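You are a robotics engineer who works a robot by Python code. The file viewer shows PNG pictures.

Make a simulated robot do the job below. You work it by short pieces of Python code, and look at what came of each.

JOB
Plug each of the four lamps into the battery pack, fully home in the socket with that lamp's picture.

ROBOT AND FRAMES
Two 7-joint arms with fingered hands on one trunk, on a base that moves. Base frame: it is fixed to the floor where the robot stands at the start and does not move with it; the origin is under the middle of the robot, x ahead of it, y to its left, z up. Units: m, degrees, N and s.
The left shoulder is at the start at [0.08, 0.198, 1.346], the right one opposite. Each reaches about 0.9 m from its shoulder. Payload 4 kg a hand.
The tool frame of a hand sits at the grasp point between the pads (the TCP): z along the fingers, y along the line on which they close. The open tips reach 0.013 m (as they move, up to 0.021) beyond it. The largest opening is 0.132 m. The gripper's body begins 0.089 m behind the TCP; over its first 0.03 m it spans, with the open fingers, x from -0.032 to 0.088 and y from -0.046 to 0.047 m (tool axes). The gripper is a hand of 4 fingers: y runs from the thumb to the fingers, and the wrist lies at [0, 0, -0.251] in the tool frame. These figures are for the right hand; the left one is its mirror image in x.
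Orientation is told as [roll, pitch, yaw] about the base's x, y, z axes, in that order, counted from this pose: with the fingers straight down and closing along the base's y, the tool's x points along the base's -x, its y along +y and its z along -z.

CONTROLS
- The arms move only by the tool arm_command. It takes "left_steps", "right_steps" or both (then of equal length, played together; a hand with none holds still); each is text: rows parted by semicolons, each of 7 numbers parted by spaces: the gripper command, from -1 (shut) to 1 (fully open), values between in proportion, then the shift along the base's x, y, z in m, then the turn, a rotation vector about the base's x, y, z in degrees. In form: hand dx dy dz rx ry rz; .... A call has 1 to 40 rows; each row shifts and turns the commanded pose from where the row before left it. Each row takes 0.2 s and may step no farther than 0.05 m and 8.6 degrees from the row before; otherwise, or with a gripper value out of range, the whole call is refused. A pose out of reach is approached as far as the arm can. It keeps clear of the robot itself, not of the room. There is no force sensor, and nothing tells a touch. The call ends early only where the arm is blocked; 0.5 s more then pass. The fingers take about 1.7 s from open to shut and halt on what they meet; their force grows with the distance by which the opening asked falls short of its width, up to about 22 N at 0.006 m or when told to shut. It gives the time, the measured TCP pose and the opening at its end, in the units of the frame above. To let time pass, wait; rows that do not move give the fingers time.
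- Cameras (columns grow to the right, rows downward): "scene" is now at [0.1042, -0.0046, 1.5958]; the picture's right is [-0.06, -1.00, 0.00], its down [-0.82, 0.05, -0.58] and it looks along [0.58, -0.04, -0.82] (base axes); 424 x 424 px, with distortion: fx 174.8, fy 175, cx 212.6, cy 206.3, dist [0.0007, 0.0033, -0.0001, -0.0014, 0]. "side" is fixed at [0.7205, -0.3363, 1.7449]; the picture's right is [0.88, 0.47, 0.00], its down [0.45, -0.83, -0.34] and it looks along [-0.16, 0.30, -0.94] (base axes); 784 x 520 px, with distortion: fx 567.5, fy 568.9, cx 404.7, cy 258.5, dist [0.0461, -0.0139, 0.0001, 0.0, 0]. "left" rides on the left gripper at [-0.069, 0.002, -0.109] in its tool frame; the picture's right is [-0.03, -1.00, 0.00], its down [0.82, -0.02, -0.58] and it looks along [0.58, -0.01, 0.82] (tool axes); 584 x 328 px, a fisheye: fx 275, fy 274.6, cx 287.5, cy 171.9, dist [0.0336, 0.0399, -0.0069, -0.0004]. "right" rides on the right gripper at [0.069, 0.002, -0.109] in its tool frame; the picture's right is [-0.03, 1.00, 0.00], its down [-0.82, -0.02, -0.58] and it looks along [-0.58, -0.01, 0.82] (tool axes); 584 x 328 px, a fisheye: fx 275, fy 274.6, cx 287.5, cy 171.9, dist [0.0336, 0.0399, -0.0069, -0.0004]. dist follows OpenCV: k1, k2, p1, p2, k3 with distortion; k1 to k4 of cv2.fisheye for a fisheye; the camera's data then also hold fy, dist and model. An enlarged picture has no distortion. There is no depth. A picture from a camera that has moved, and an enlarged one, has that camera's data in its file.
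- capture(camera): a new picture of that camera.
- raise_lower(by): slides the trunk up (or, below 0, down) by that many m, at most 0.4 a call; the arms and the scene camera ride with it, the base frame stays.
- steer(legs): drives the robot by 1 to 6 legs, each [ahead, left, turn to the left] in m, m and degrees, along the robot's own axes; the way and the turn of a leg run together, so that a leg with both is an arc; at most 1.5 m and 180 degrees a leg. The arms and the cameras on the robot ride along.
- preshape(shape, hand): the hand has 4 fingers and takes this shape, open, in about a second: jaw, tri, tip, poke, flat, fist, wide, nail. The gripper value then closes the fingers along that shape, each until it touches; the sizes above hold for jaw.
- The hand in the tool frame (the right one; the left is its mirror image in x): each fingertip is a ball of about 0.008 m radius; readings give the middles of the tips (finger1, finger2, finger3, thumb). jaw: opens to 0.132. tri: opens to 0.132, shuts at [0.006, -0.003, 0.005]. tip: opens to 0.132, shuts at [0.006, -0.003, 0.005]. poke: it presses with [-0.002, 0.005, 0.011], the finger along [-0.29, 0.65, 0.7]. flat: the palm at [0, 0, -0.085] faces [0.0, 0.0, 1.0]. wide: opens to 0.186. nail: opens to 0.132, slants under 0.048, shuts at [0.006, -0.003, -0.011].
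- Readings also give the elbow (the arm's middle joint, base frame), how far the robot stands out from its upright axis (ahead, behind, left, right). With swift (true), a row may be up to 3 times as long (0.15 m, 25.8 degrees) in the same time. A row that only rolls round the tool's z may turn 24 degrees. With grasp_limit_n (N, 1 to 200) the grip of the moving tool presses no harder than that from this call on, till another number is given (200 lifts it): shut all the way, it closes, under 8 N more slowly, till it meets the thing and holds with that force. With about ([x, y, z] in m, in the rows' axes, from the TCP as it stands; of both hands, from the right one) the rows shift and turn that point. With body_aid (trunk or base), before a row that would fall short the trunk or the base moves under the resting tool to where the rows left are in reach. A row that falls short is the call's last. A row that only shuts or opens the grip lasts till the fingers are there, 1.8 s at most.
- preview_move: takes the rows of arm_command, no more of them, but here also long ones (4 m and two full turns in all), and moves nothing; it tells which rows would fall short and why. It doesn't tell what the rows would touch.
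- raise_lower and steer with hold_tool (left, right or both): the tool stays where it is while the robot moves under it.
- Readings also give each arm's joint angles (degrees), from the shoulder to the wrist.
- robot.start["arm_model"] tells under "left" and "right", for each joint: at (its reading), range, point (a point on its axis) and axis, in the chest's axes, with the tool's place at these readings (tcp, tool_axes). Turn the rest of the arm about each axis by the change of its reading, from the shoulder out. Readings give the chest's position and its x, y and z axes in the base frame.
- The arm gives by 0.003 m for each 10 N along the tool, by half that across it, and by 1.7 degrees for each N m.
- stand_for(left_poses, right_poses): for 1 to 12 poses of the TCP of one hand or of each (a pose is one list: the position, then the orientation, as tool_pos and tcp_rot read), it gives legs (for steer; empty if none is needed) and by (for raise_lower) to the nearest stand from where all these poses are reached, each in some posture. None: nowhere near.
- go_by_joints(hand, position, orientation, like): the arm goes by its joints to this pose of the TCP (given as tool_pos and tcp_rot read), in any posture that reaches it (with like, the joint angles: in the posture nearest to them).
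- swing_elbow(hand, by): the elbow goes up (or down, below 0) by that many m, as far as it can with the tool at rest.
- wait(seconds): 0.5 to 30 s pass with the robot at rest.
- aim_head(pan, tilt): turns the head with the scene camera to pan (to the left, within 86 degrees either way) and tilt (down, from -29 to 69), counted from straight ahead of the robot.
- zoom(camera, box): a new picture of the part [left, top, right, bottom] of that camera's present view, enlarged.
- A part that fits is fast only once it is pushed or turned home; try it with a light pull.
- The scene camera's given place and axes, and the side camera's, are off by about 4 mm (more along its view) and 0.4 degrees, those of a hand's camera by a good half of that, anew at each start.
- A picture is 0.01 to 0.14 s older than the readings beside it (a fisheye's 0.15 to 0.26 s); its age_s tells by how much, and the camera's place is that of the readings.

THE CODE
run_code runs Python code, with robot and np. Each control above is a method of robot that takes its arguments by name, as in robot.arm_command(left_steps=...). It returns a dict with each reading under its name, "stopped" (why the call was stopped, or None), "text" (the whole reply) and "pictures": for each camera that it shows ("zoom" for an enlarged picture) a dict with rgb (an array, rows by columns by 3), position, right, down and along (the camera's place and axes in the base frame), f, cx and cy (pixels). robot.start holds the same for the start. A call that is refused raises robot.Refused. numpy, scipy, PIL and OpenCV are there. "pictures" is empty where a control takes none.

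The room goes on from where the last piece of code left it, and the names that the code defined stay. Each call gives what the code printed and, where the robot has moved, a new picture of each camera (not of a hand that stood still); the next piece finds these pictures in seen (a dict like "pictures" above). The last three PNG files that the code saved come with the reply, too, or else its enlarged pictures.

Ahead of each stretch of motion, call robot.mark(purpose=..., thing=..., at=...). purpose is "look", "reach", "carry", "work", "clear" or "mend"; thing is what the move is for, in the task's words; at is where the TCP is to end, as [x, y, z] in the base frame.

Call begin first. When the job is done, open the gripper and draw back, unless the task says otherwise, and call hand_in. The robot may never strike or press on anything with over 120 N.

Request:
begin()

```text
The code runs in /workdir/runs/start0.
time_s: 0.0
left_tool_pos: [0.3588, 0.1463, 1.0047]
left_tcp_rot: [-0.1, -0.2, 0.0]
left_grip_width: 0.1321
left_shape: jaw
left_fingertips: [[-0.0176, 0.0747, 0.005], [0.0182, 0.0738, 0.0054], [0.0176, -0.0747, 0.0051], [-0.0186, -0.074, 0.0052]]
left_joint angles: [-10.2, -55.5, 95.1, 78.6, 105.9, 163.9, -153.9]
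left_elbow: [0.0764, 0.2002, 1.1435]
right_tool_pos: [0.3597, -0.1465, 1.0058]
right_tcp_rot: [0.0, 0.0, -0.1]
right_grip_width: 0.132
right_shape: jaw
right_fingertips: [[0.0172, 0.0741, 0.0051], [-0.0175, 0.0744, 0.0048], [-0.0175, -0.0741, 0.0055], [0.0178, -0.0739, 0.005]]
right_joint angles: [-10.4, -55.3, 95.1, 78.3, 105.8, 163.9, 26.3]
right_elbow: [0.0754, -0.2, 1.1456]
trunk travel left (down, up): [-0.756, 0.084]
robot x, y, heading: [-0.0019, 0.0027, 0.0]
stands out: [0.454, 0.275, 0.284, 0.285]
chest position: [-0.0002, 0.0015, 1.3458]
chest axes: [[1.0, 0.0, -0.0008], [0.0, 1.0, 0.0], [0.0008, 0.0, 1.0]]
head pan, tilt: [-3.6, 54.7]
at 0 s; pictures: scene, right, left, side
```

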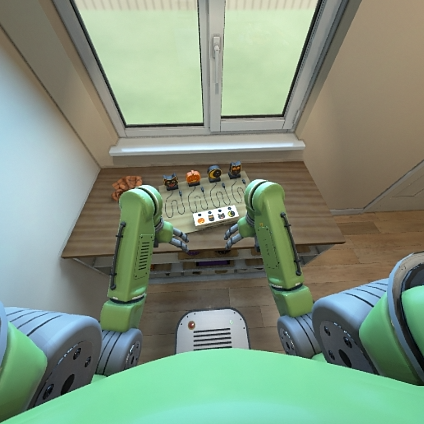

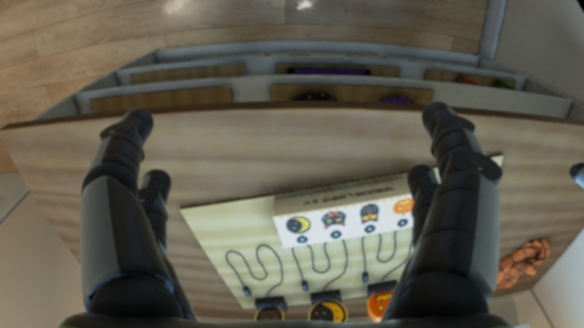

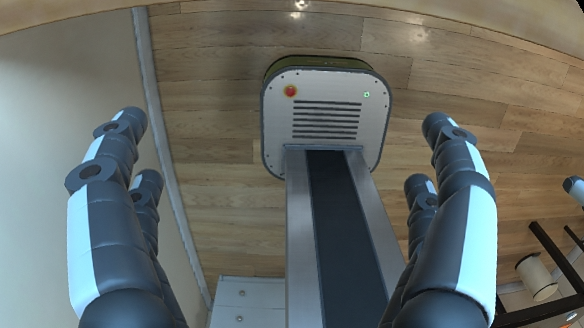

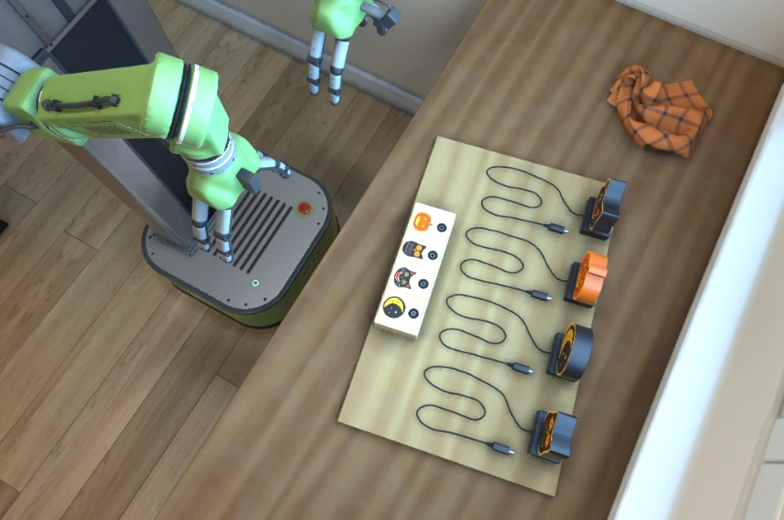

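```python
print(robot.start.keys())
for k,v in robot.start['pictures'].items():
    print(k,{a:(b if a!='rgb' else b.shape) for a,b in v.items()})
print(robot.start['arm_model'])
z1=robot.zoom(camera='side',box=[360,190,500,350])
z2=robot.zoom(camera='side',box=[480,160,660,320])
z3=robot.zoom(camera='side',box=[460,310,640,480])
```

```text
dict_keys(['stopped', 'text', 'time_s', 'left_tool_pos', 'left_tcp_rot', 'left_grip_width', 'left_shape', 'left_fingertips', 'left_joint angles', 'left_elbow', 'right_tool_pos', 'right_tcp_rot', 'right_grip_width', 'right_shape', 'right_fingertips', 'right_joint angles', 'right_elbow', 'trunk travel left (down, up)', 'robot x, y, heading', 'stands out', 'chest position', 'chest axes', 'head pan, tilt', 'pictures', 'arm_model'])
scene {'position': array([ 0.1042, -0.0046,  1.5958]), 'right': array([-0.0624, -0.9981,  0.    ]), 'down': array([-0.8153,  0.0509, -0.5767]), 'along': array([ 0.5756, -0.036 , -0.8169]), 'f': 174.8, 'cx': 212.6, 'cy': 206.3, 'fy': 175.0, 'dist': array([ 0.0007,  0.0033, -0.0001, -0.0014,  0.    ]), 'model': 'radial', 'age_s': 0.018, 'rgb': (424, 424, 3)}
right {'position': array([ 0.2902, -0.1442,  1.1148]), 'right': array([2.530e-02, 9.997e-01, 3.000e-04]), 'down': array([ 0.8152, -0.0208,  0.5788]), 'along': array([ 0.5786, -0.0144, -0.8155]), 'f': 275.0, 'cx': 287.5, 'cy': 171.9, 'fy': 274.6, 'dist': array([ 0.0336,  0.0399, -0.0069, -0.0004]), 'model': 'fisheye', 'age_s': 0.222, 'rgb': (328, 584, 3)}
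left {'position': array([0.4287, 0.1487, 1.1146]), 'right': array([ 0.0263, -0.9997, -0.0012]), 'down': array([-0.8171, -0.0221,  0.576 ]), 'along': array([-0.5759, -0.0141, -0.8174]), 'f': 275.0, 'cx': 287.5, 'cy': 171.9, 'fy': 274.6, 'dist': array([ 0.0336,  0.0399, -0.0069, -0.0004]), 'model': 'fisheye', 'age_s': 0.154, 'rgb': (328, 584, 3)}
side {'position': array([ 0.7205, -0.3363,  1.7449]), 'right': array([0.8803, 0.4744, 0.    ]), 'down': array([ 0.4467, -0.829 , -0.3364]), 'along': array([-0.1596,  0.2961, -0.9417]), 'f': 567.5, 'cx': 404.7, 'cy': 258.5, 'fy': 568.9, 'dist': array([ 0.0461, -0.0139,  0.0001,  0.    ,  0.    ]), 'model': 'radial', 'age_s': 0.025, 'rgb': (520, 784, 3)}
{'left': {'at': [-10.18, -55.48, 95.11, 78.58, 105.89, 163.86, -153.92], 'range': [[-107.0, 107.0], [-66.0, 124.0], [-26.0, 95.0], [2.0, 147.0], [-164.0, 164.0], [-164.0, 164.0], [-172.0, 172.0]], 'point': [[0.0788, 0.1975, 0.1003], [0.0789, 0.1975, 0.0002], [-0.0572, 0.222, -0.0951], [0.0756, 0.1982, -0.2013], [0.1771, 0.1799, -0.1868], [0.3569, 0.1476, -0.0886], [0.3572, 0.1475, -0.1586]], 'axis': [[-0.0008, 0.0, 1.0], [-0.1767, -0.9843, -0.0001], [-0.1767, -0.9843, -0.0001], [-0.1767, -0.9843, -0.0001], [-0.8669, 0.1557, -0.4735], [-0.7799, 0.3808, 0.4968], [-0.0036, 0.0015, 1.0]], 'slides': [False, False, False, False, False, False, False], 'tcp': [0.3578, 0.1473, -0.3399], 'tool_axes': [[-1.0, -0.0008, -0.0036], [-0.0008, 1.0, -0.0015], [0.0036, -0.0015, -1.0]]}, 'right': {'at': [-10.45, -55.26, 95.11, 78.34, 105.84, 163.87, 26.28], 'range': [[-107.0, 107.0], [-66.0, 124.0], [-26.0, 95.0], [2.0, 147.0], [-164.0, 164.0], [-164.0, 164.0], [-172.0, 172.0]], 'point': [[0.0788, -0.1975, 0.1003], [0.0789, -0.1975, 0.0002], [-0.0567, -0.2225, -0.0956], [0.0764, -0.198, -0.2013], [0.1777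, -0.1793, -0.1869], [0.3575, -0.1462, -0.0887], [0.3577, -0.1461, -0.1587]], 'axis': [[0.0008, 0.0, -1.0], [0.1813, -0.9834, 0.0002], [0.1813, -0.9834, 0.0002], [0.1813, -0.9834, 0.0002], [0.8663, 0.1598, 0.4733], [0.7782, 0.3837, -0.4972], [0.0035, 0.0008, -1.0]], 'slides': [False, False, False, False, False, False, False], 'tcp': [0.3584, -0.146, -0.34], 'tool_axes': [[-1.0, 0.0002, -0.0035], [0.0002, 1.0, 0.0007], [0.0035, 0.0008, -1.0]]}}
at 0 s; pictures: 002_zoom.png, 003_zoom.png, 004_zoom.png
```

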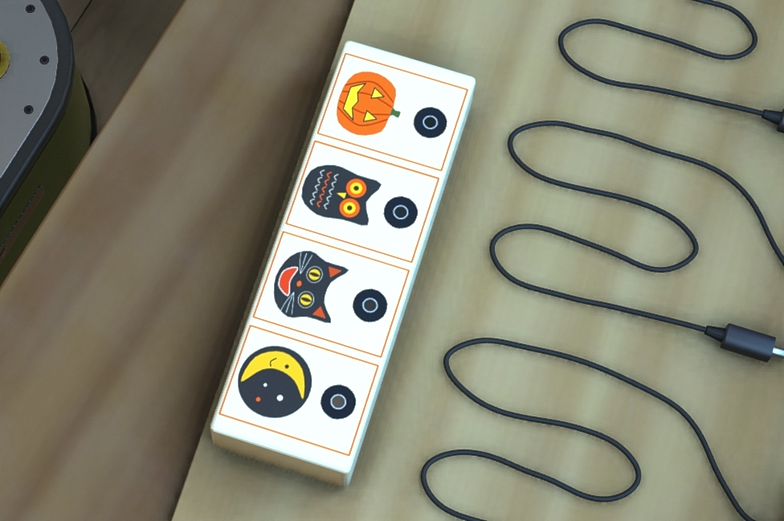

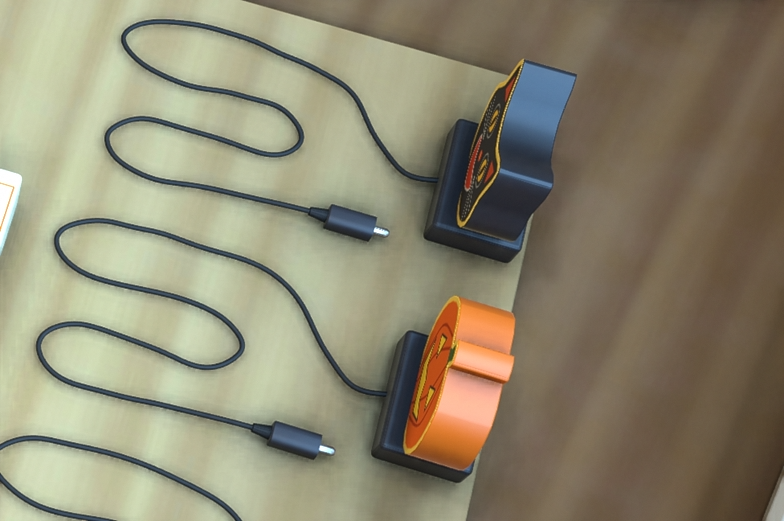

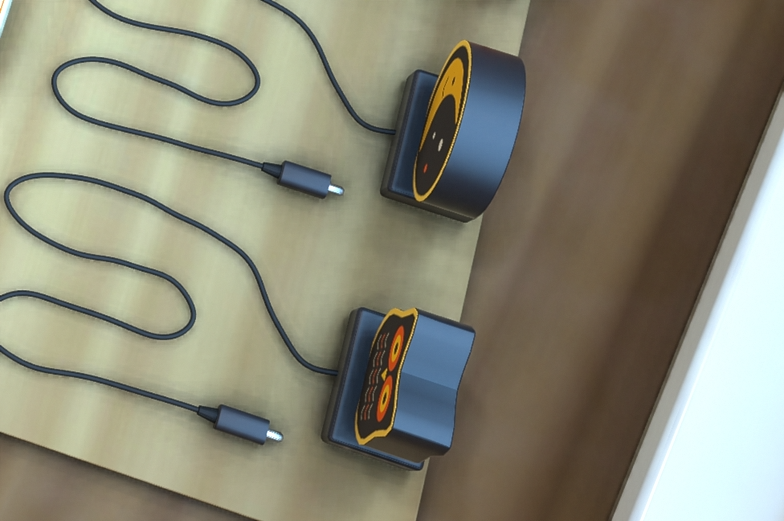

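```python
z4=robot.zoom(camera='scene',box=[150,150,260,240])
z5=robot.zoom(camera='scene',box=[155,155,225,215])
z6=robot.zoom(camera='scene',box=[185,180,255,240])
for z in (z1,z4):
    print({k:(v if k not in('pictures',) else {kk:{a:(b if a!='rgb' else b.shape) for a,b in vv.items()} for kk,vv in v.items()}) for k,v in z.items()})
```

```text
{'stopped': None, 'text': '3.26 times; it has an f, cx and cy of its own', '3.26 times; it has an f, cx and cy of its own': '', 'pictures': {'zoom': {'position': array([ 0.7205, -0.3363,  1.7449]), 'right': array([0.8803, 0.4744, 0.    ]), 'down': array([ 0.4467, -0.829 , -0.3364]), 'along': array([-0.1596,  0.2961, -0.9417]), 'f': 1852.4, 'cx': 309.5, 'cy': 222.8, 'age_s': 0.025, 'rgb': (521, 784, 3)}}}
{'stopped': None, 'text': '3.86 times; it has an f, cx and cy of its own', '3.86 times; it has an f, cx and cy of its own': '', 'pictures': {'zoom': {'position': array([ 0.1042, -0.0046,  1.5958]), 'right': array([-0.0624, -0.9981,  0.    ]), 'down': array([-0.8153,  0.0509, -0.5767]), 'along': array([ 0.5756, -0.036 , -0.8169]), 'f': 674.1, 'cx': 241.1, 'cy': 255.6, 'age_s': 0.018, 'rgb': (424, 424, 3)}}}
at 0 s; pictures: 005_zoom.png, 006_zoom.png, 007_zoom.png
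```

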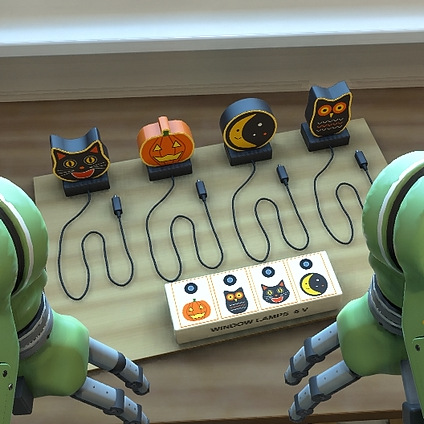

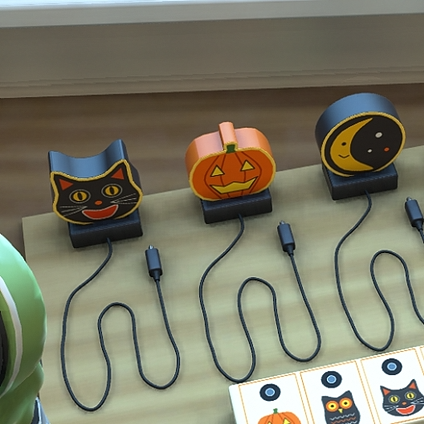

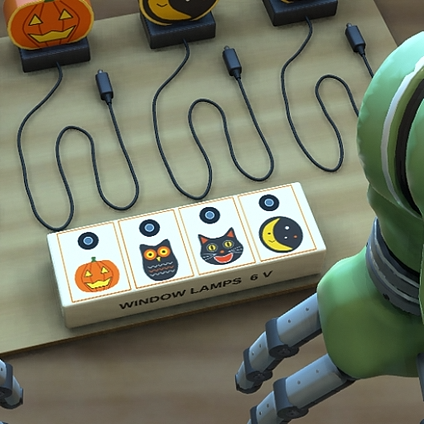

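```python
import cv2
from PIL import Image
def ray(c,u,v):
    f=c['f']; fy=c.get('fy',f)
    if 'dist' in c and c.get('dist') is not None:
        K=np.array([[f,0,c['cx']],[0,fy,c['cy']],[0,0,1.]])
        p=np.array([[[u,v]]],float)
        if c['model']=='fisheye':
            q=cv2.fisheye.undistortPoints(p,K,np.array(c['dist'],float))[0,0]
        else:
            q=cv2.undistortPoints(p,K,np.array(c['dist'],float))[0,0]
        x,y=q
    else:
        x=(u-c['cx'])/f; y=(v-c['cy'])/fy
    d=np.array(c['right'])*x+np.array(c['down'])*y+np.array(c['along'])
    return np.array(c['position'],float),d/np.linalg.norm(d)
def proj(c,P):
    P=np.atleast_2d(np.array(P,float))-np.array(c['position'])
    Q=np.stack([P@c['right'],P@c['down'],P@c['along']],1)
    f=c['f']; fy=c.get('fy',f)
    K=np.array([[f,0,c['cx']],[0,fy,c['cy']],[0,0,1.]])
    if 'dist' in c and c.get('dist') is not None:
        if c['model']=='fisheye':
            r=cv2.fisheye.projectPoints(Q.reshape(-1,1,3),np.zeros(3),np.zeros(3),K,np.array(c['dist'],float))[0]
        else:
            r=cv2.projectPoints(Q.reshape(-1,1,3),np.zeros(3),np.zeros(3),K,np.array(c['dist'],float))[0]
        return r.reshape(-1,2)
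    return np.stack([Q[:,0]/Q[:,2]*f+c['cx'],Q[:,1]/Q[:,2]*fy+c['cy']],1)
def tri(*rays):
    A=np.zeros((3,3));b=np.zeros(3)
    for o,d in rays:
        M=np.eye(3)-np.outer(d,d);A+=M;b+=M@o
    P=np.linalg.solve(A,b)
    err=[np.linalg.norm(np.cross(P-o,d)) for o,d in rays]
    return P,err
def onz(c,u,v,z):
    o,d=ray(c,u,v);return o+d*(z-o[2])/d[2]
Z=lambda z:z['pictures']['zoom']
np.set_printoptions(precision=4,suppress=True)
for n,a,b in [('pump',(430,122),(88,241)),('owl',(400.5,212),(150,228)),('cat',(370,305),(210,215)),('moon',(338,402),(269,203))]:
    print(n,tri(ray(Z(z1),*a),ray(Z(z6),*b)))
print('pack corners')
for a,b in [((347,42),(62,305)),((476,77),(47,234)),((349,474),(299,181)),((211,428),(326,249))]:
    print(tri(ray(Z(z1),*a),ray(Z(z6),*b)))
print('plug body centres')
print('cat',tri(ray(Z(z2),350,223),ray(Z(z5),154,262)))
print('pump',tri(ray(Z(z2),295,440),ray(Z(z5),286.5,237)))
print('moon',tri(ray(Z(z3),304,180),ray(Z(z6),232,62)))
print('owl',tri(ray(Z(z3),242,425),ray(Z(z6),355,39)))
S=robot.start['pictures']
print('mat',tri(ray(S['side'],437,137),ray(Z(z4),35,330)))
print('mat far left',onz(Z(z4),34,178,0.8))
```

```text
pump (array([0.5948, 0.0326, 0.8291]), [np.float64(0.00014032118699731344), np.float64(0.00014032118699735833)])
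owl (array([ 0.6045, -0.0209,  0.8297]), [np.float64(0.00039101665558390004), np.float64(0.0003910166555839331)])
cat (array([ 0.6142, -0.0738,  0.8304]), [np.float64(0.00027000763591295137), np.float64(0.0002700076359128803)])
moon (array([ 0.6239, -0.1268,  0.8299]), [np.float64(0.00011343732736746269), np.float64(0.00011343732736756443)])
pack corners
(array([0.5338, 0.0544, 0.8282]), [np.float64(0.0007663834361753016), np.float64(0.0007663834361753181)])
(array([0.6046, 0.0679, 0.8285]), [np.float64(0.00030862493863739526), np.float64(0.0003086249386372636)])
(array([ 0.6461, -0.1565,  0.8293]), [np.float64(8.143699025096945e-05), np.float64(8.143699025097189e-05)])
(array([ 0.5737, -0.1693,  0.83  ]), [np.float64(0.0004125307343464535), np.float64(0.00041253073434645456)])
plug body centres
cat (array([0.7739, 0.1434, 0.795 ]), [np.float64(0.0005501190705020359), np.float64(0.0005501190705022575)])
pump (array([0.7973, 0.0136, 0.7958]), [np.float64(0.0002992417143019651), np.float64(0.00029924171430196665)])
moon (array([ 0.8206, -0.1158,  0.7961]), [np.float64(0.0005683934301529004), np.float64(0.0005683934301527778)])
owl (array([ 0.8444, -0.2451,  0.796 ]), [np.float64(0.0005389655471477291), np.float64(0.0005389655471478259)])
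mat (array([0.5155, 0.2019, 0.8555]), [np.float64(0.024713532567804057), np.float64(0.02471353256780429)])
mat far left [0.8344 0.2762 0.8   ]
at 0 s; pictures: none, as the robot has not moved
```

```python
za=robot.zoom(camera='side',box=[490,190,620,277])
zb=robot.zoom(camera='side',box=[470,255,600,342])
zc=robot.zoom(camera='side',box=[370,200,500,287])
def crop(c,u,v,w,h,s,name):
    im=Image.fromarray(c['rgb']).crop((u-w,v-h,u+w,v+h)).resize((2*w*s,2*h*s),Image.BICUBIC); im.save(name); return im
for c,P,n in [(Z(za),[0.7739,0.1434,0.795],'a.png'),(Z(zb),[0.7973,0.0136,0.7958],'b.png'),(Z(zc),[0.6045,-0.0209,0.8297],'c.png')]:
    u,v=proj(c,P)[0].round().astype(int); print(u,v,c['f'])
    crop(c,u,v,110,70,4,n)
```

```text
404 230 3408.3
421 241 3408.3
377 331 3405.1
at 0 s; pictures: a.png, b.png, c.png
```

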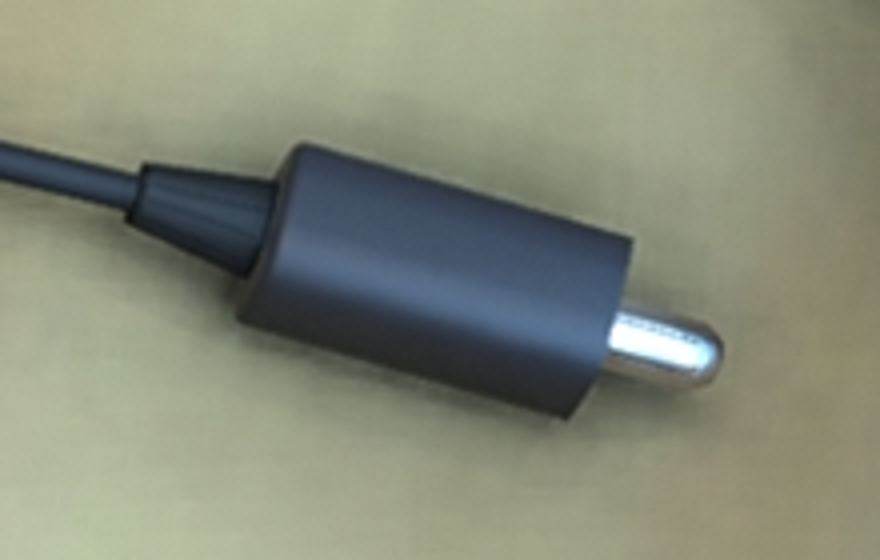

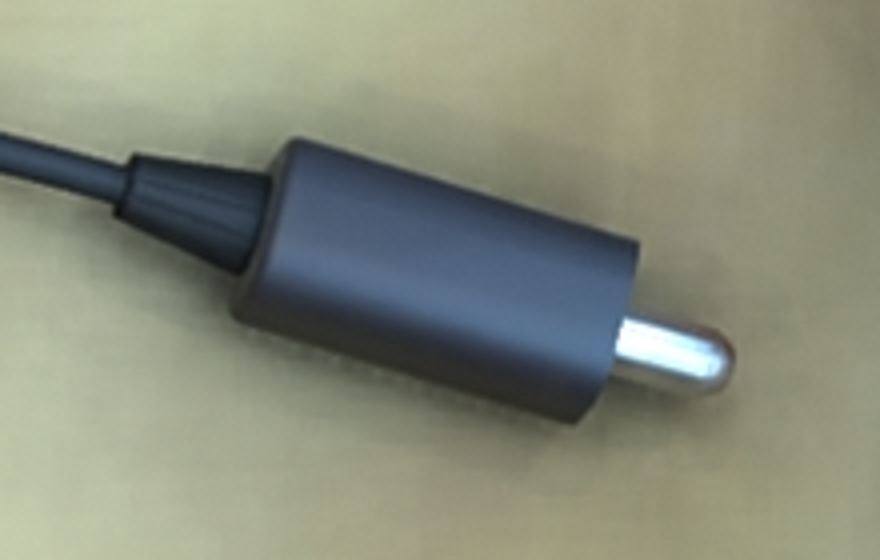

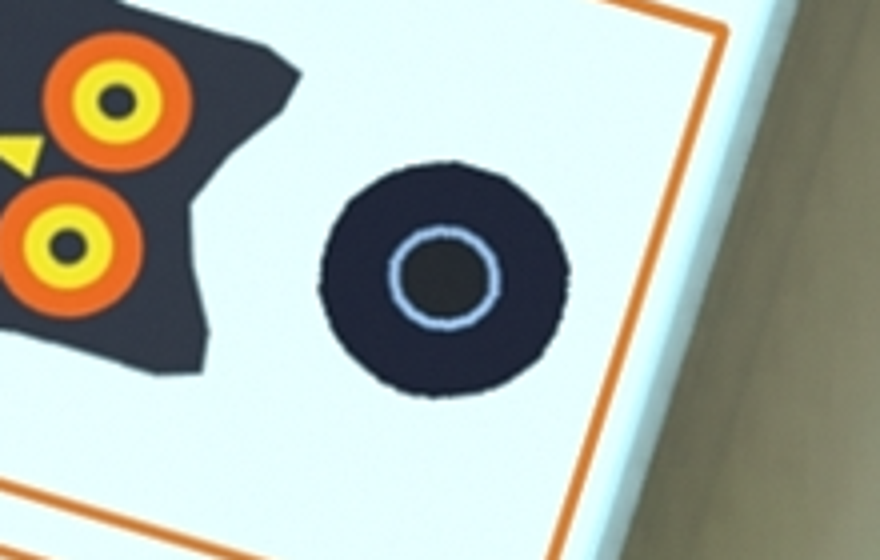

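```python
from scipy.spatial.transform import Rotation as Rot
from scipy.optimize import least_squares
AM=robot.start['arm_model']
R0=np.diag([-1.,1,-1])
def rpy2R(r): return Rot.from_euler('xyz',r,degrees=True).as_matrix()@R0
def R2rpy(R): return Rot.from_matrix(R@R0.T).as_euler('xyz',degrees=True)
def fk(h,q,chest=np.array([0,0.0015,1.3458]),pts=False):
    m=AM[h];R=np.eye(3);t=np.zeros(3);P=[]
    for i in range(7):
        a=np.array(m['axis'][i]);p=np.array(m['point'][i])
        P.append(R@p+t+chest)
        Ri=Rot.from_rotvec(a/np.linalg.norm(a)*np.radians(q[i]-m['at'][i])).as_matrix()
        t=R@(p-Ri@p)+t;R=R@Ri
    T=R@np.array(m['tcp'])+t+chest;A=R@np.array(m['tool_axes']).T
    return (T,A,np.array(P)) if pts else (T,A)
def ik(h,p,R,q0,chest,w=0.0005):
    rg=np.array(AM[h]['range']);q0=np.clip(np.array(q0,float),rg[:,0]+.01,rg[:,1]-.01)
    def f(q):
        T,A=fk(h,q,chest)
        return np.r_[(T-p)*10,Rot.from_matrix(A@R.T).as_rotvec(),w*np.radians(q-q0)]
    s=least_squares(f,q0,bounds=(rg[:,0],rg[:,1]))
    return s.x,np.linalg.norm(s.fun[:6])
# plug directions
def pl(c,a,b,z=0.7957):
    A=onz(c,*a,z);B=onz(c,*b,z);d=B-A;return A,B,np.degrees(np.arctan2(d[1],d[0])),np.linalg.norm(d)
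print('cat',pl(Z(z2),(311,212),(389,234)))
print('pump',pl(Z(z2),(253,428),(335,452)))
print('moon',pl(Z(z3),(263,167),(344,191.5)))
print('owl',pl(Z(z3),(200,411),(283,437.5)))
print('table edge',onz(S['side'],484,3,0.785),onz(S['side'],160,518,0.785))
print('mat',[onz(S['side'],*p,0.789) for p in [(437,137),(339,421),(555,495)]])
print('lamp tops',tri(ray(Z(z2),513,367),ray(Z(z5),226,124)))
def Rpick(h,yaw,th):
    # fingers th below horizontal, heading yaw, camera on top
    c,s=np.cos(np.radians(th)),np.sin(np.radians(th))
    z=np.array([c,0,-s]);up=np.array([s,0,c]);x=up if h=='right' else -up
    R=np.stack([x,np.cross(z,x),z],1)
    return Rot.from_euler('z',yaw,degrees=True).as_matrix()@R
def Rins(h,yaw,th):
    # fingers th from vertical, heading yaw, camera below
    c,s=np.cos(np.radians(th)),np.sin(np.radians(th))
    z=np.array([s,0,-c]);dn=np.array([-c,0,-s]);x=dn if h=='right' else -dn
    R=np.stack([x,np.cross(z,x),z],1)
    return Rot.from_euler('z',yaw,degrees=True).as_matrix()@R
PL={'cat':np.array([0.7739,0.1434,0.795]),'pump':np.array([0.7973,0.0136,0.7958]),'moon':np.array([0.8206,-0.1158,0.7961]),'owl':np.array([0.8444,-0.2451,0.796])}
SO={'pump':np.array([0.5948,0.0326,0.8295]),'owl':np.array([0.6045,-0.0209,0.8295]),'cat':np.array([0.6142,-0.0738,0.8295]),'moon':np.array([0.6239,-0.1268,0.8295])}
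for h in ('left','right'):
    print(h,R2rpy(Rpick(h,10,45)),R2rpy(Rins(h,10,45)))
    r=robot.stand_for(**{h+'_poses':[list(PL[n])+list(R2rpy(Rpick(h,10,45))) for n in (('cat','pump') if h=='left' else ('moon','owl'))]})
    print(r['text'])
```

```text
cat (array([0.7519, 0.1383, 0.7957]), array([0.7952, 0.1466, 0.7957]), np.float64(10.897980668799827), np.float64(0.04406971682825359))
pump (array([0.7749, 0.0089, 0.7957]), array([0.8186, 0.0174, 0.7957]), np.float64(11.029211614777022), np.float64(0.044550717840066124))
moon (array([ 0.7981, -0.1204,  0.7957]), array([ 0.8419, -0.1117,  0.7957]), np.float64(11.260086554622461), np.float64(0.044625494442021706))
owl (array([ 0.8222, -0.2496,  0.7957]), array([ 0.8652, -0.2411,  0.7957]), np.float64(11.180416868937364), np.float64(0.043859170792046716))
table edge [0.4339 0.5493 0.785 ] [ 0.4282 -0.5801  0.785 ]
mat [array([0.4955, 0.2127, 0.789 ]), array([ 0.597 , -0.3311,  0.789 ]), array([ 0.9462, -0.2661,  0.789 ])]
lamp tops (array([0.8692, 0.066 , 0.8825]), [np.float64(9.14485329128303e-05), np.float64(9.144853291295081e-05)])
left [  0. -45.  10.] [   0.   45. -170.]
legs: [[0.075, -0.075, 0.0]]
by: -0.2
right [   0.   45. -170.] [  0. -45.  10.]
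legs: [[0.15, -0.075, 0.0]]
by: -0.1
at 0 s; pictures: scene, side
```

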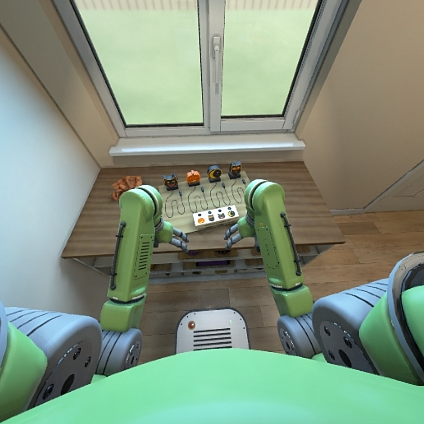

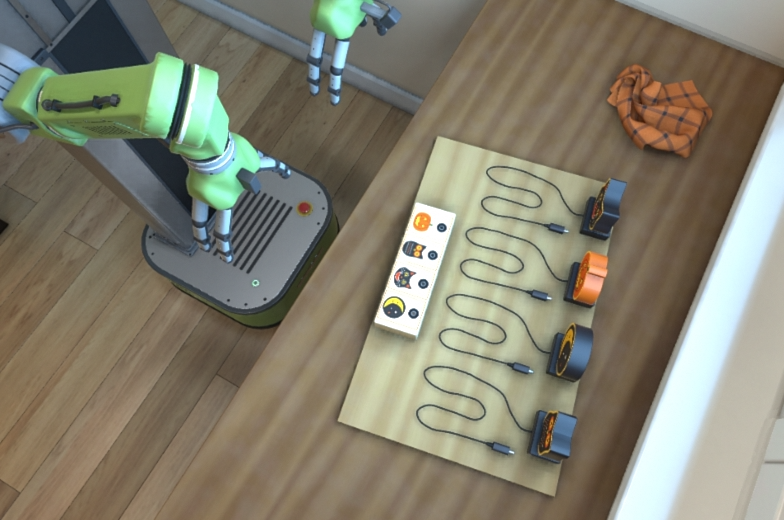

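```python
def best(h,p,R,chest,seeds):
    out=[]
    for s in seeds:
        q,e=ik(h,p,R,s,chest)
        if e<2e-3: out.append(q)
    return out
q0={h:np.array(robot.start[h+'_joint angles']) for h in('left','right')}
np.set_printoptions(precision=4,suppress=True,linewidth=160)
for dx,dy,dz in [(0.1,-0.05,-0.1),(0.12,-0.075,-0.05),(0.08,-0.05,-0.15),(0,0,-0.22)]:
    chest=np.array([dx,dy,1.3458+dz]);print('--',dx,dy,dz)
    for h,ns in (('left',('cat','pump','moon','owl')),('right',('moon','owl'))):
        for n in ns:
            s=q0[h].copy()
            if h=='right': s[6]=-150
            s[:4]=[0,0,40,50]; s[4:6]=[90,90]
            q,e=ik(h,PL[n],Rpick(h,11,45),s,chest)
            s2=q.copy(); s2[6]+=180 if q[6]<0 else -180
            q2,e2=ik(h,SO[n]+[0,0,0.015],Rins(h,11,45),s2,chest)
            print(h,n,q.round(),round(e,3),q2.round(),round(e2,3))
```

```text
-- 0.1 -0.05 -0.1
left cat [ -5.  -2.  34.  68. 148.  67. -89.] 0.0 [-44. -16.  44.  81. 114.  98. 111.] 0.0
left pump [-21.  11.  28.  57. 135.  69. -71.] 0.0 [-32. -30.  42.  99. 123.  92. 103.] 0.0
left moon [-32.  37.  12.  37. 126.  66. -52.] 0.0 [-49.  -4.  36.  77. 111. 101. 114.] 0.0
left owl [-38.  65. -12.  19. 127.  40. -30.] 0.316 [-48.  78. -26.   2.  87. 118. 148.] 0.959
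right moon [ -12.   11.   30.   55.  163.   60. -105.] 0.0 [-18. -30.  43.  99. 152.  79.  75.] 0.0
right owl [   1.   34.  -12.   79.  164.   68. -118.] 0.11 [-38.   2.  -5. 122. 134.  92.  86.] 0.0
-- 0.12 -0.075 -0.05
left cat [ -2.  -4.  31.  66. 153.  57. -88.] 0.0 [-44. -21.  40.  84. 117.  90. 119.] 0.0
left pump [-19.   7.  26.  57. 137.  61. -68.] 0.0 [-29. -34.  37. 100. 128.  81. 110.] 0.0
left moon [-31.  31.  12.  39. 126.  61. -48.] 0.0 [-49.  -9.  33.  79. 113.  94. 121.] 0.0
left owl [-37.  60. -12.  19. 125.  37. -25.] 0.288 [-50.  69. -26.   2.  82. 113. 162.] 0.952
right moon [-15.  11.  26.  52. 162.  51. -97.] 0.0 [-24. -31.  38.  96. 150.  69.  86.] 0.0
right owl [  -3.   29.  -12.   76.  164.   58. -111.] 0.113 [-43.  -0.  -6. 115. 132.  83.  98.] 0.0
-- 0.08 -0.05 -0.15
left cat [ -5.   2.  37.  68. 147.  75. -94.] 0.0 [-42. -13.  49.  81. 112. 105. 103.] 0.0
left pump [-20.  15.  31.  57. 135.  76. -77.] 0.0 [-30. -27.  47.  99. 121. 101.  94.] 0.0
left moon [-31.  40.  15.  38. 127.  71. -59.] 0.0 [-47.  -1.  41.  76. 109. 107. 106.] 0.0
left owl [-37.  69. -12.  19. 128.  44. -35.] 0.285 [-44.  86. -26.   2.  90. 122. 133.] 0.994
right moon [ -11.   15.   32.   55.  161.   67. -108.] 0.0 [-17. -26.  47.  98. 150.  89.  69.] 0.0
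right owl [   1.   38.  -12.   80.  164.   75. -122.] 0.08 [-35.   8.  -4. 124. 131. 103.  77.] 0.0
-- 0 0 -0.22
left cat [-10.  24.  32.  53. 142.  79. -91.] 0.0 [-40.  10.  47.  63. 112. 107.  98.] 0.0
left pump [-22.  43.  19.  39. 134.  74. -74.] 0.0 [-30.  -4.  49.  83. 117. 110.  86.] 0.0
left moon [-30.  75. -12.  19. 132.  50. -47.] 0.18 [-46.  99. -26.   2. 108.  94. 138.] 0.411
left owl [-34.  73. -12.  19. 140.  29. -41.] 0.737 [-39.  99. -26.   2. 104. 110. 125.] 0.728
right moon [  -5.   52.  -12.   68.  164.   74. -117.] 0.003 [ -6.  17.   3. 118. 146. 114.  49.] 0.0
right owl [   5.   59.  -12.   56.  164.   71. -123.] 0.139 [-22.  17.   6. 115. 135. 113.  60.] 0.0
at 0 s; pictures: none, as the robot has not moved
```

```python
def evalstand(dx,dy,dz,yaw,verbose=False,hin=-5):
    Rb=Rot.from_euler('z',yaw,degrees=True).as_matrix();c=np.array([dx,dy,0]);chest=np.array([0,0,1.3458+dz]);h='left';res=[]
    for n in ('cat','pump','moon','owl'):
        s=np.array([0,10,30,55,140,70,-80.])
        q,e=ik(h,Rb.T@(PL[n]-c),Rb.T@Rpick(h,11,45),s,chest)
        s2=np.array([-30,-20,45,85,125,90,100.])
        q2,e2=ik(h,Rb.T@(SO[n]+[0,0,0.015]-c),Rb.T@Rins(h,hin,45),s2,chest)
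        if verbose: print(n,q.round(),round(e,3),q2.round(),round(e2,3))
        res.append(max(e,e2))
    return max(res)
for st in [(0.11,-0.17,-0.1,0),(0.10,-0.15,-0.15,0),(0.10,-0.2,-0.12,0),(0.08,-0.12,-0.12,-15),(0.06,-0.15,-0.15,-15)]:
    print('--',st);evalstand(*st,verbose=True)
zr=robot.zoom(camera='right',box=[260,160,440,270])
print('shelf', )
zs=robot.zoom(camera='side',box=[120,130,420,400])
```

```text
-- (0.11, -0.17, -0.1, 0)
cat [  11.   -2.   34.   68.  163.   65. -108.] 0.0 [-19. -35.  44. 102. 147.  79.  82.] 0.0
pump [ -6.   1.  34.  64. 147.  66. -87.] 0.0 [  5. -31.  26. 119. 164.  82.  56.] 0.0
moon [-21.  15.  28.  52. 135.  67. -69.] 0.0 [-28. -30.  45.  96. 139.  82.  90.] 0.0
owl [-33.  45.   6.  31. 126.  62. -48.] 0.0 [ -8. -39.  43. 106. 156.  77.  71.] 0.0
-- (0.1, -0.15, -0.15, 0)
cat [   8.   -2.   39.   70.  157.   74. -108.] 0.0 [-22. -33.  51. 101. 141.  90.  79.] 0.0
pump [ -9.   3.  38.  65. 144.  75. -90.] 0.0 [  0. -39.  48. 111. 158.  88.  59.] 0.0
moon [-23.  18.  31.  52. 133.  75. -73.] 0.0 [-31. -27.  51.  94. 134.  92.  85.] 0.0
owl [-34.  49.   8.  30. 125.  68. -52.] 0.0 [-12. -37.  49. 107. 149.  88.  70.] 0.0
-- (0.1, -0.2, -0.12, 0)
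cat [  15.    5.   26.   74.  164.   70. -114.] 0.0 [-12. -35.  46. 103. 151.  82.  73.] 0.0
pump [ -2.   2.  35.  64. 150.  68. -93.] 0.0 [ 12. -14.   3. 132. 164.  94.  47.] 0.0
moon [-17.  14.  30.  54. 138.  69. -76.] 0.0 [-22. -31.  47.  98. 143.  84.  82.] 0.0
owl [-29.  39.  13.  36. 129.  65. -56.] 0.0 [ -1. -37.  45. 107. 160.  82.  62.] 0.0
-- (0.08, -0.12, -0.12, -15)
cat [  24.   -8.   38.   75.  159.   70. -107.] 0.0 [-10. -37.  46. 105. 141.  84.  85.] 0.0
pump [  5.  -3.  37.  69. 144.  72. -87.] 0.0 [ 14. -44.  43. 114. 160.  80.  63.] 0.0
moon [-10.  12.  31.  56. 132.  74. -70.] 0.0 [-19. -31.  47.  98. 133.  88.  92.] 0.0
owl [-20.  41.  12.  34. 124.  69. -51.] 0.0 [  1. -42.  45. 110. 150.  81.  76.] 0.0
-- (0.06, -0.15, -0.15, -15)
cat [  27.   -3.   39.   71.  160.   74. -112.] 0.0 [ -2. -36.  50. 105. 145.  89.  75.] 0.0
pump [ 10.   0.  39.  67. 146.  75. -93.] 0.0 [ 22. -40.  47. 112. 162.  89.  53.] 0.0
moon [ -5.  13.  33.  56. 135.  76. -77.] 0.0 [-12. -31.  51.  99. 137.  91.  83.] 0.0
owl [-17.  38.  17.  37. 127.  71. -59.] 0.0 [  9. -39.  48. 110. 153.  88.  65.] 0.0
shelf
at 0 s; pictures: 014_zoom.png, 015_zoom.png
```

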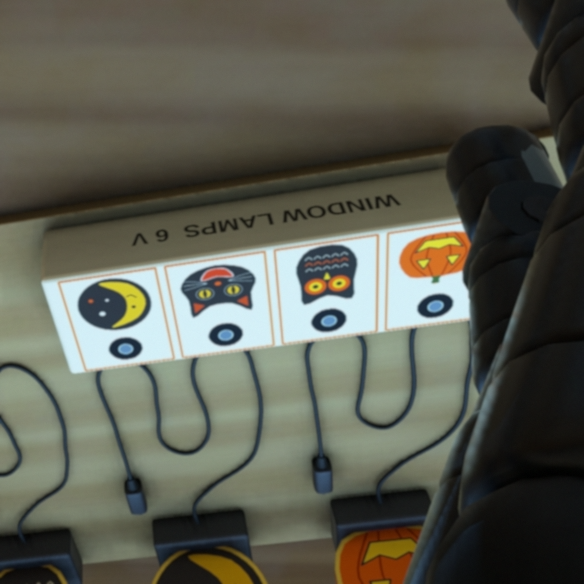

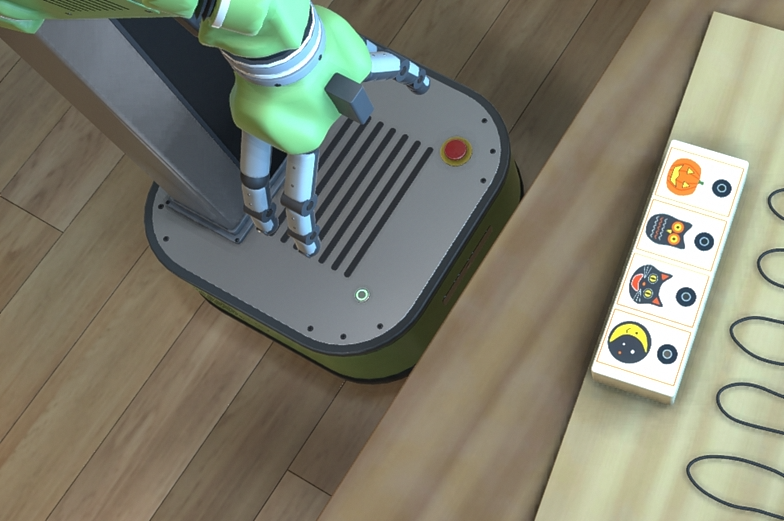

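```python
zh=robot.zoom(camera='side',box=[270,0,430,110])
zh2=robot.zoom(camera='side',box=[140,110,320,280])
print(proj(S['side'],S['right']['position']),proj(S['side'],S['left']['position']))
print(proj(S['side'],[0.3597+0.04,-0.1465,1.0058+0.15]))
print('base front', [onz(Z(zs),*p,z) for p in [(505,190),(410,335)] for z in (0.2,0.3)])
print('estop',tri(ray(S['side'],305,209),ray(S['scene'],191.5,325.5),ray(S['left'],290.5,91.5)))
zq=robot.zoom(camera='scene',box=[130,210,290,370])
```

```text
[[175.6894 147.1793]] [[385.1619  24.2577]]
[[239.0472 170.0429]]
base front [array([0.2203, 0.1268, 0.2   ]), array([0.2527, 0.0968, 0.3   ]), array([ 0.2158, -0.1342,  0.2   ]), array([ 0.2485, -0.1472,  0.3   ])]
estop (array([0.1371, 0.1314, 0.2389]), [np.float64(0.0027469236502377747), np.float64(0.0034122010157305823), np.float64(0.0008414561935111254)])
at 0 s; pictures: 016_zoom.png, 017_zoom.png, 018_zoom.png
```

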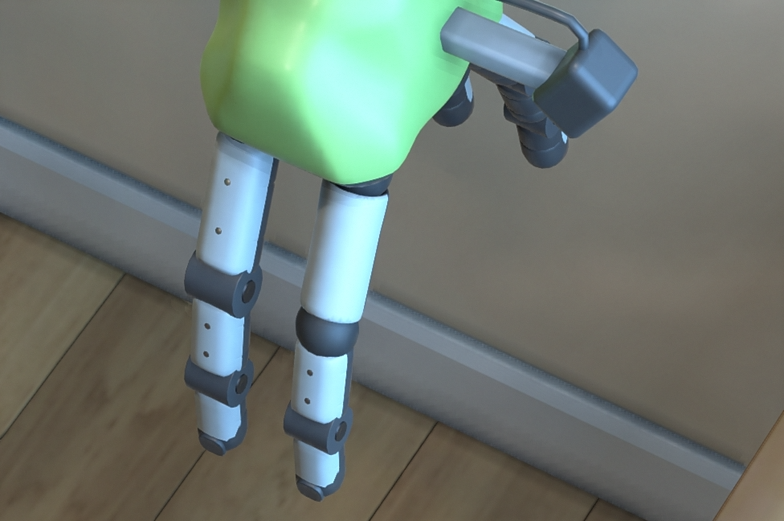

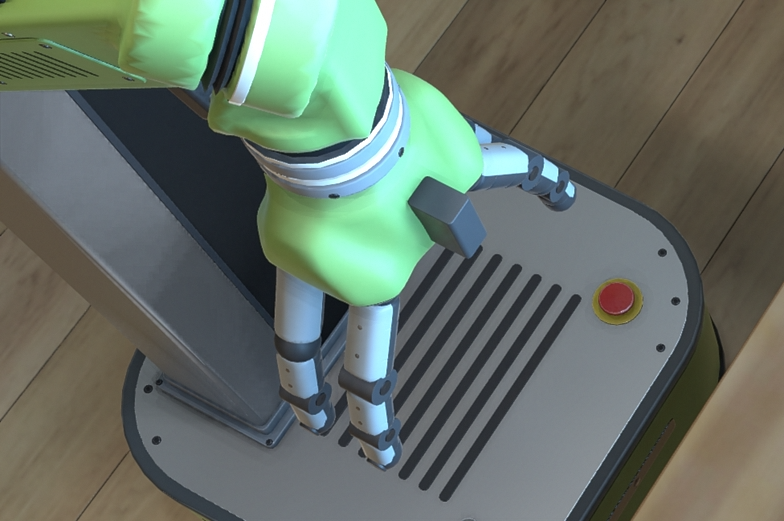

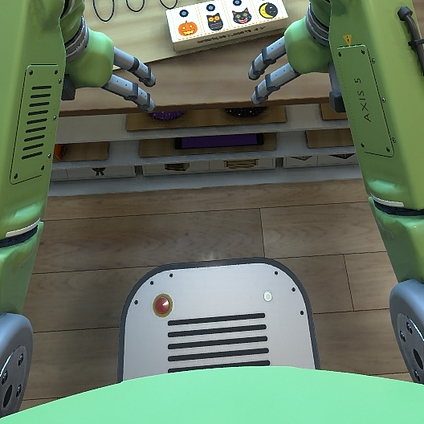

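```python
robot.mark(purpose='reach',thing='plug of the pumpkin lamp',at=[0.797,0.014,0.797])
r=robot.steer(legs=[[0.105,-0.16,0]]);print(r['stopped'])
r=robot.raise_lower(by=-0.12);print(r['stopped'])
r=robot.preshape(shape='tip',hand='left')
print(r['text'])
```

```text
None
None
time_s: 5.0
left_tool_pos: [0.4647, -0.0133, 0.8855]
left_tcp_rot: [-0.1, -0.2, 0.0]
left_grip_width: 0.1321
left_shape: tip
left_fingertips: [[-0.0176, 0.0747, 0.005], [0.0182, 0.0738, 0.0054], [0.0176, -0.0747, 0.0051], [-0.0186, -0.074, 0.0052]]
left_joint angles: [-10.2, -54.4, 93.4, 79.3, 105.6, 164.2, -154.2]
left_elbow: [0.1833, 0.0353, 1.0256]
right_tool_pos: [0.4652, -0.3071, 0.8858]
right_tcp_rot: [0.0, 0.0, -0.2]
right_grip_width: 0.132
right_shape: jaw
right_fingertips: [[0.0172, 0.0741, 0.0051], [-0.0175, 0.0744, 0.0048], [-0.0175, -0.0741, 0.0055], [0.0178, -0.0739, 0.005]]
right_joint angles: [-10.4, -54.1, 93.1, 79.3, 105.1, 164.6, 25.6]
right_elbow: [0.1809, -0.3571, 1.0234]
trunk travel left (down, up): [-0.64, 0.2]
robot x, y, heading: [0.1061, -0.16, -0.2]
stands out: [0.454, 0.275, 0.283, 0.284]
chest position: [0.105, -0.1594, 1.2292]
chest axes: [[1.0, -0.0013, -0.0008], [0.0013, 1.0, 0.0], [0.0008, 0.0, 1.0]]
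head pan, tilt: [-3.6, 54.7]
at 5 s; pictures: scene, right, left, side
```

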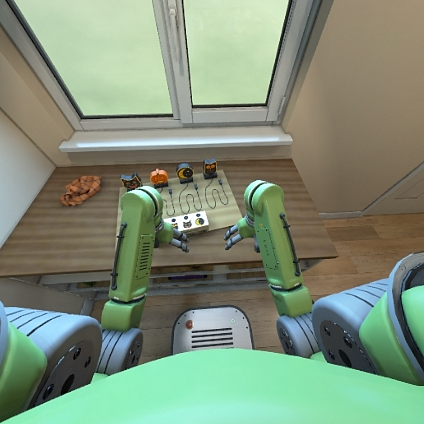

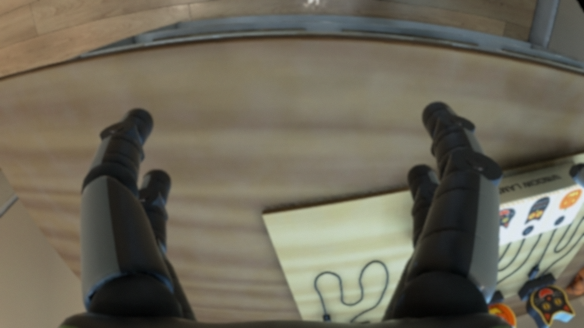

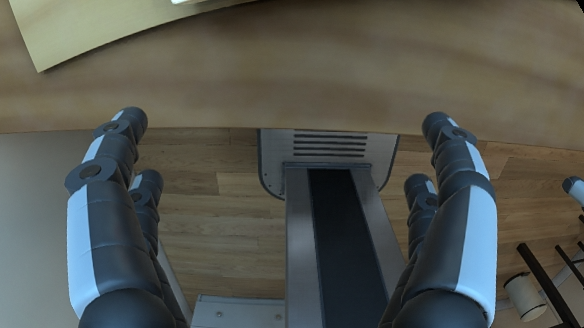

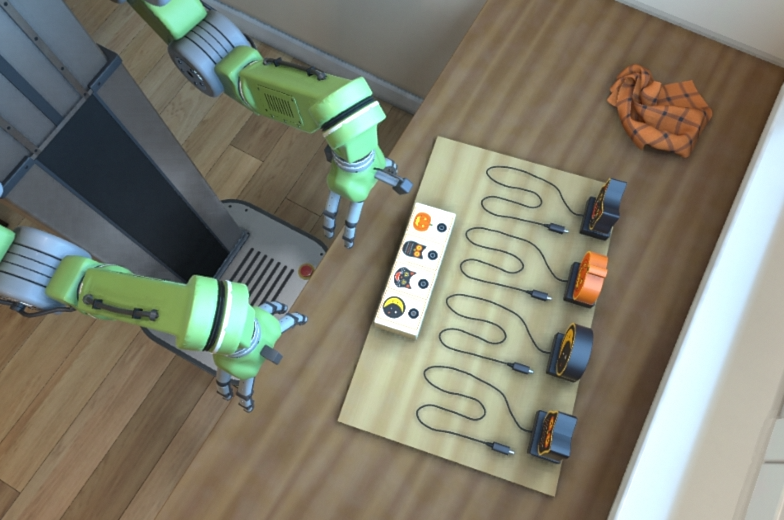

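```python
from scipy.interpolate import CubicSpline, PchipInterpolator
from scipy.spatial.transform import Slerp
last=r
def pose(r=None,h='left'):
    r=r or last
    return np.array(r[h+'_tool_pos'],float),rpy2R(r[h+'_tcp_rot'])
G=lambda w: float(np.clip(2*w/0.132-1,-1,1))
def mkrows(Ps,Rs,gs):
    rows=[]
    for i in range(1,len(Ps)):
        d=Ps[i]-Ps[i-1];rv=Rot.from_matrix(Rs[i]@Rs[i-1].T).as_rotvec(degrees=True)
        rows.append([gs[i],*d,*rv])
    return np.array(rows)
def txt(rows): return '; '.join(' '.join('%.5f'%x for x in row) for row in rows)
def path(pts,Rs,g,n,ease=True):
    # smooth path through pts; Rs: list of (s,R) keys ; g: value or list of (s,g)
    pts=np.array(pts,float)
    L=np.r_[0,np.cumsum(np.linalg.norm(np.diff(pts,axis=0),axis=1)+1e-6)];L/=L[-1]
    t=np.linspace(0,1,n+1);s=(0.5*t+0.5*(3*t**2-2*t**3)) if ease else t
    P=PchipInterpolator(L,pts)(s)
    sl=Slerp([k for k,_ in Rs],Rot.from_matrix([x for _,x in Rs]));RR=sl(np.clip(s,0,1)).as_matrix()
    gs=np.full(n+1,g) if np.isscalar(g) else np.interp(s,[k for k,_ in g],[x for _,x in g])
    return mkrows(P,RR,gs)
def chk(rows):
    print('rows',len(rows),'max step',np.linalg.norm(rows[:,1:4],axis=1).max().round(4),'max turn',np.linalg.norm(rows[:,4:],axis=1).max().round(2))
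def show(r):
    print('stopped',r['stopped'],'t',r['time_s'],'pos',r['left_tool_pos'],'rot',r['left_tcp_rot'],'w',r['left_grip_width'])
    print('tips',r['left_fingertips'],'q',r['left_joint angles'],'chest',r['chest position'])
def go(rows,**k):
    global last
    chk(rows)
    last=robot.arm_command(left_steps=txt(rows),**k);show(last);return last
p,R=pose()
Rp=Rpick('left',11,45)
rows=path([p,[0.58,-0.008,0.91],[0.772,0.007,0.86]],[(0,R),(0.85,Rp),(1,Rp)],[(0,1),(0.7,G(0.034)),(1,G(0.034))],11)
chk(rows)
pv=robot.preview_move(left_steps=txt(rows));print(pv['text'])
```

```text
rows 11 max step 0.0351 max turn 6.15
every row is in reach
left fingertips at the last pose, as now bent (base frame): [[0.773, 0.083, 0.87], [0.748, 0.078, 0.844], [0.777, -0.067, 0.844], [0.802, -0.062, 0.869]]
at 5 s; pictures: scene, side
```

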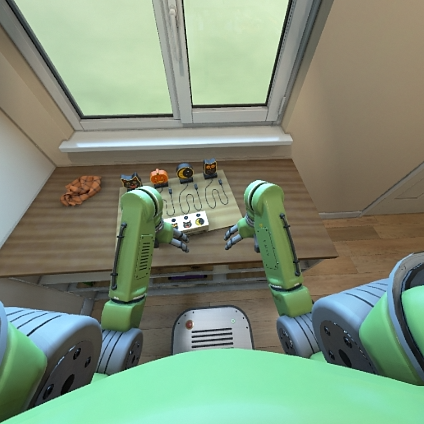

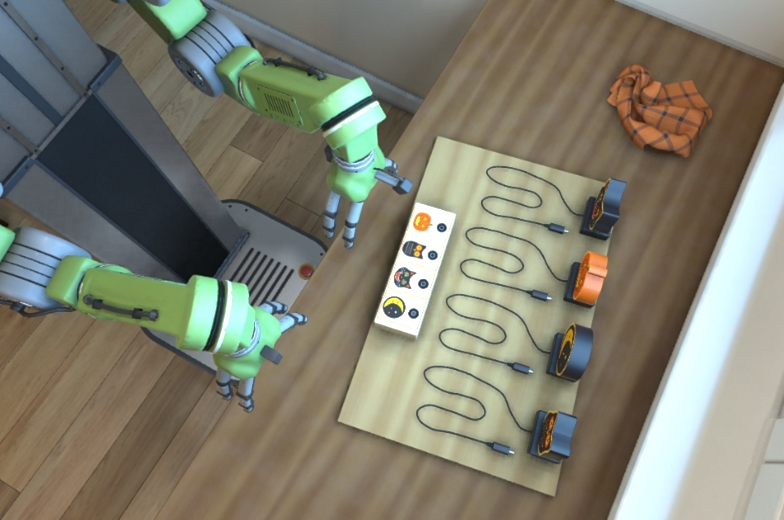

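```python
r=go(rows)
V=[r['pictures']['left']]
zz=robot.zoom(camera='left',box=[190,30,390,230]);V1=Z(zz)
zz=robot.zoom(camera='side',box=[400,150,660,380])
```

```text
rows 11 max step 0.0351 max turn 6.15
stopped None t 7.6 pos [0.7726, 0.0081, 0.8583] rot [0.2, -44.8, 10.8] w 0.0338
tips [[-0.0182, 0.0229, 0.005], [0.0177, 0.0232, 0.0051], [0.0182, -0.0229, 0.0046], [-0.0185, -0.0251, 0.0043]] q [-8.8, -3.0, 40.7, 75.9, 140.8, 84.4, -95.3] chest [0.1085, -0.1602, 1.2294]
Traceback (most recent call last):
  File "code11", line 2, in <module>
    V=[r['pictures']['left']]
       ~~~~~~~~~~~~~^^^^^^^^
KeyError: 'left'
at 8 s; pictures: scene, left, side
```

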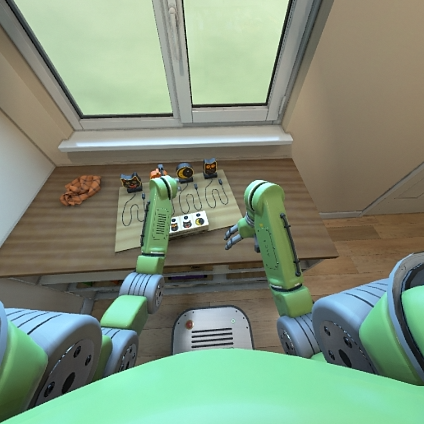

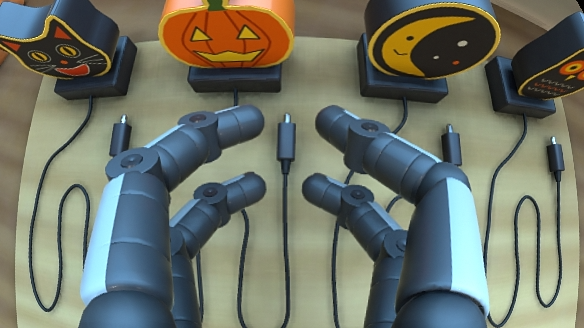

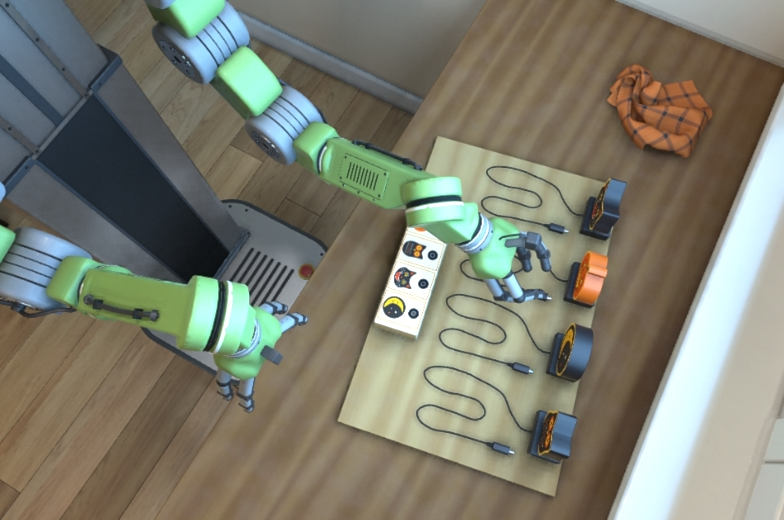

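```python
def Rpk(h,yaw):
    z=np.array([0,0,-1.]);u=np.array([1.,0,0]);x=u if h=='left' else -u
    return Rot.from_euler('z',yaw,degrees=True).as_matrix()@np.stack([x,np.cross(z,x),z],1)
def Rin(h,yaw):
    z=np.array([1.,0,0]);u=np.array([0,0,-1.]);x=u if h=='left' else -u
    return Rot.from_euler('z',yaw,degrees=True).as_matrix()@np.stack([x,np.cross(z,x),z],1)
def pinch(h): return np.array([0.018 if h=='left' else -0.018,0,0.005])
rng=np.random.default_rng(0)
def allik(h,p,R,chest,n=14):
    rg=np.array(AM[h]['range']);out=[]
    for i in range(n):
        s=rng.uniform(rg[:,0],rg[:,1]); s[:4]=[0,0,35,70]
        q,e=ik(h,p,R,s,chest)
        if e<3e-3 and not any(np.abs(q-o)[4:].max()<25 for o in out): out.append(q)
    return out
chest=np.array(last['chest position'])
for h,ns in (('left',('cat','pump','moon','owl')),('right',('moon','owl'))):
    for n in ns:
        R=Rpk(h,11);a=allik(h,PL[n]-R@pinch(h),R,chest,8)
        R=Rin(h,11);b=allik(h,SO[n]+[0,0,0.013]-R@pinch(h),R,chest,8)
        print(h,n,'pick',[x.round().tolist() for x in a],'\n     ins',[x.round().tolist() for x in b])
```

```text
left cat pick [[10.0, 42.0, 14.0, 43.0, 138.0, 123.0, 48.0], [10.0, 39.0, 44.0, 2.0, 32.0, -102.0, -57.0]] 
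     ins [[-42.0, -33.0, 30.0, 89.0, -76.0, -63.0, -158.0], [-42.0, -25.0, 14.0, 99.0, 72.0, 63.0, -15.0]]
left pump pick [[-3.0, 50.0, 3.0, 44.0, 41.0, -120.0, -36.0], [-3.0, 45.0, 21.0, 26.0, 143.0, 113.0, 67.0]] 
     ins [[-19.0, -38.0, 15.0, 107.0, 71.0, 35.0, 3.0], [-19.0, -51.0, 40.0, 90.0, -98.0, -37.0, -150.0]]
left moon pick [] 
     ins [[-49.0, -21.0, 22.0, 88.0, 70.0, 71.0, -18.0], [-49.0, -40.0, 63.0, 54.0, -77.0, -72.0, -146.0]]
left owl pick [] 
     ins [[-33.0, -37.0, 24.0, 98.0, 71.0, 51.0, -6.0]]
right moon pick [] 
     ins [[-45.0, -33.0, 38.0, 80.0, 72.0, 39.0, -1.0], [-45.0, -53.0, 89.0, 31.0, -109.0, -47.0, -130.0], [-45.0, -30.0, 32.0, 84.0, -86.0, -39.0, -163.0]]
right owl pick [] 
     ins [[-60.0, -10.0, 18.0, 81.0, 74.0, 57.0, -14.0], [-60.0, -9.0, 15.0, 83.0, -75.0, -57.0, -164.0]]
at 8 s; pictures: none, as the robot has not moved
```

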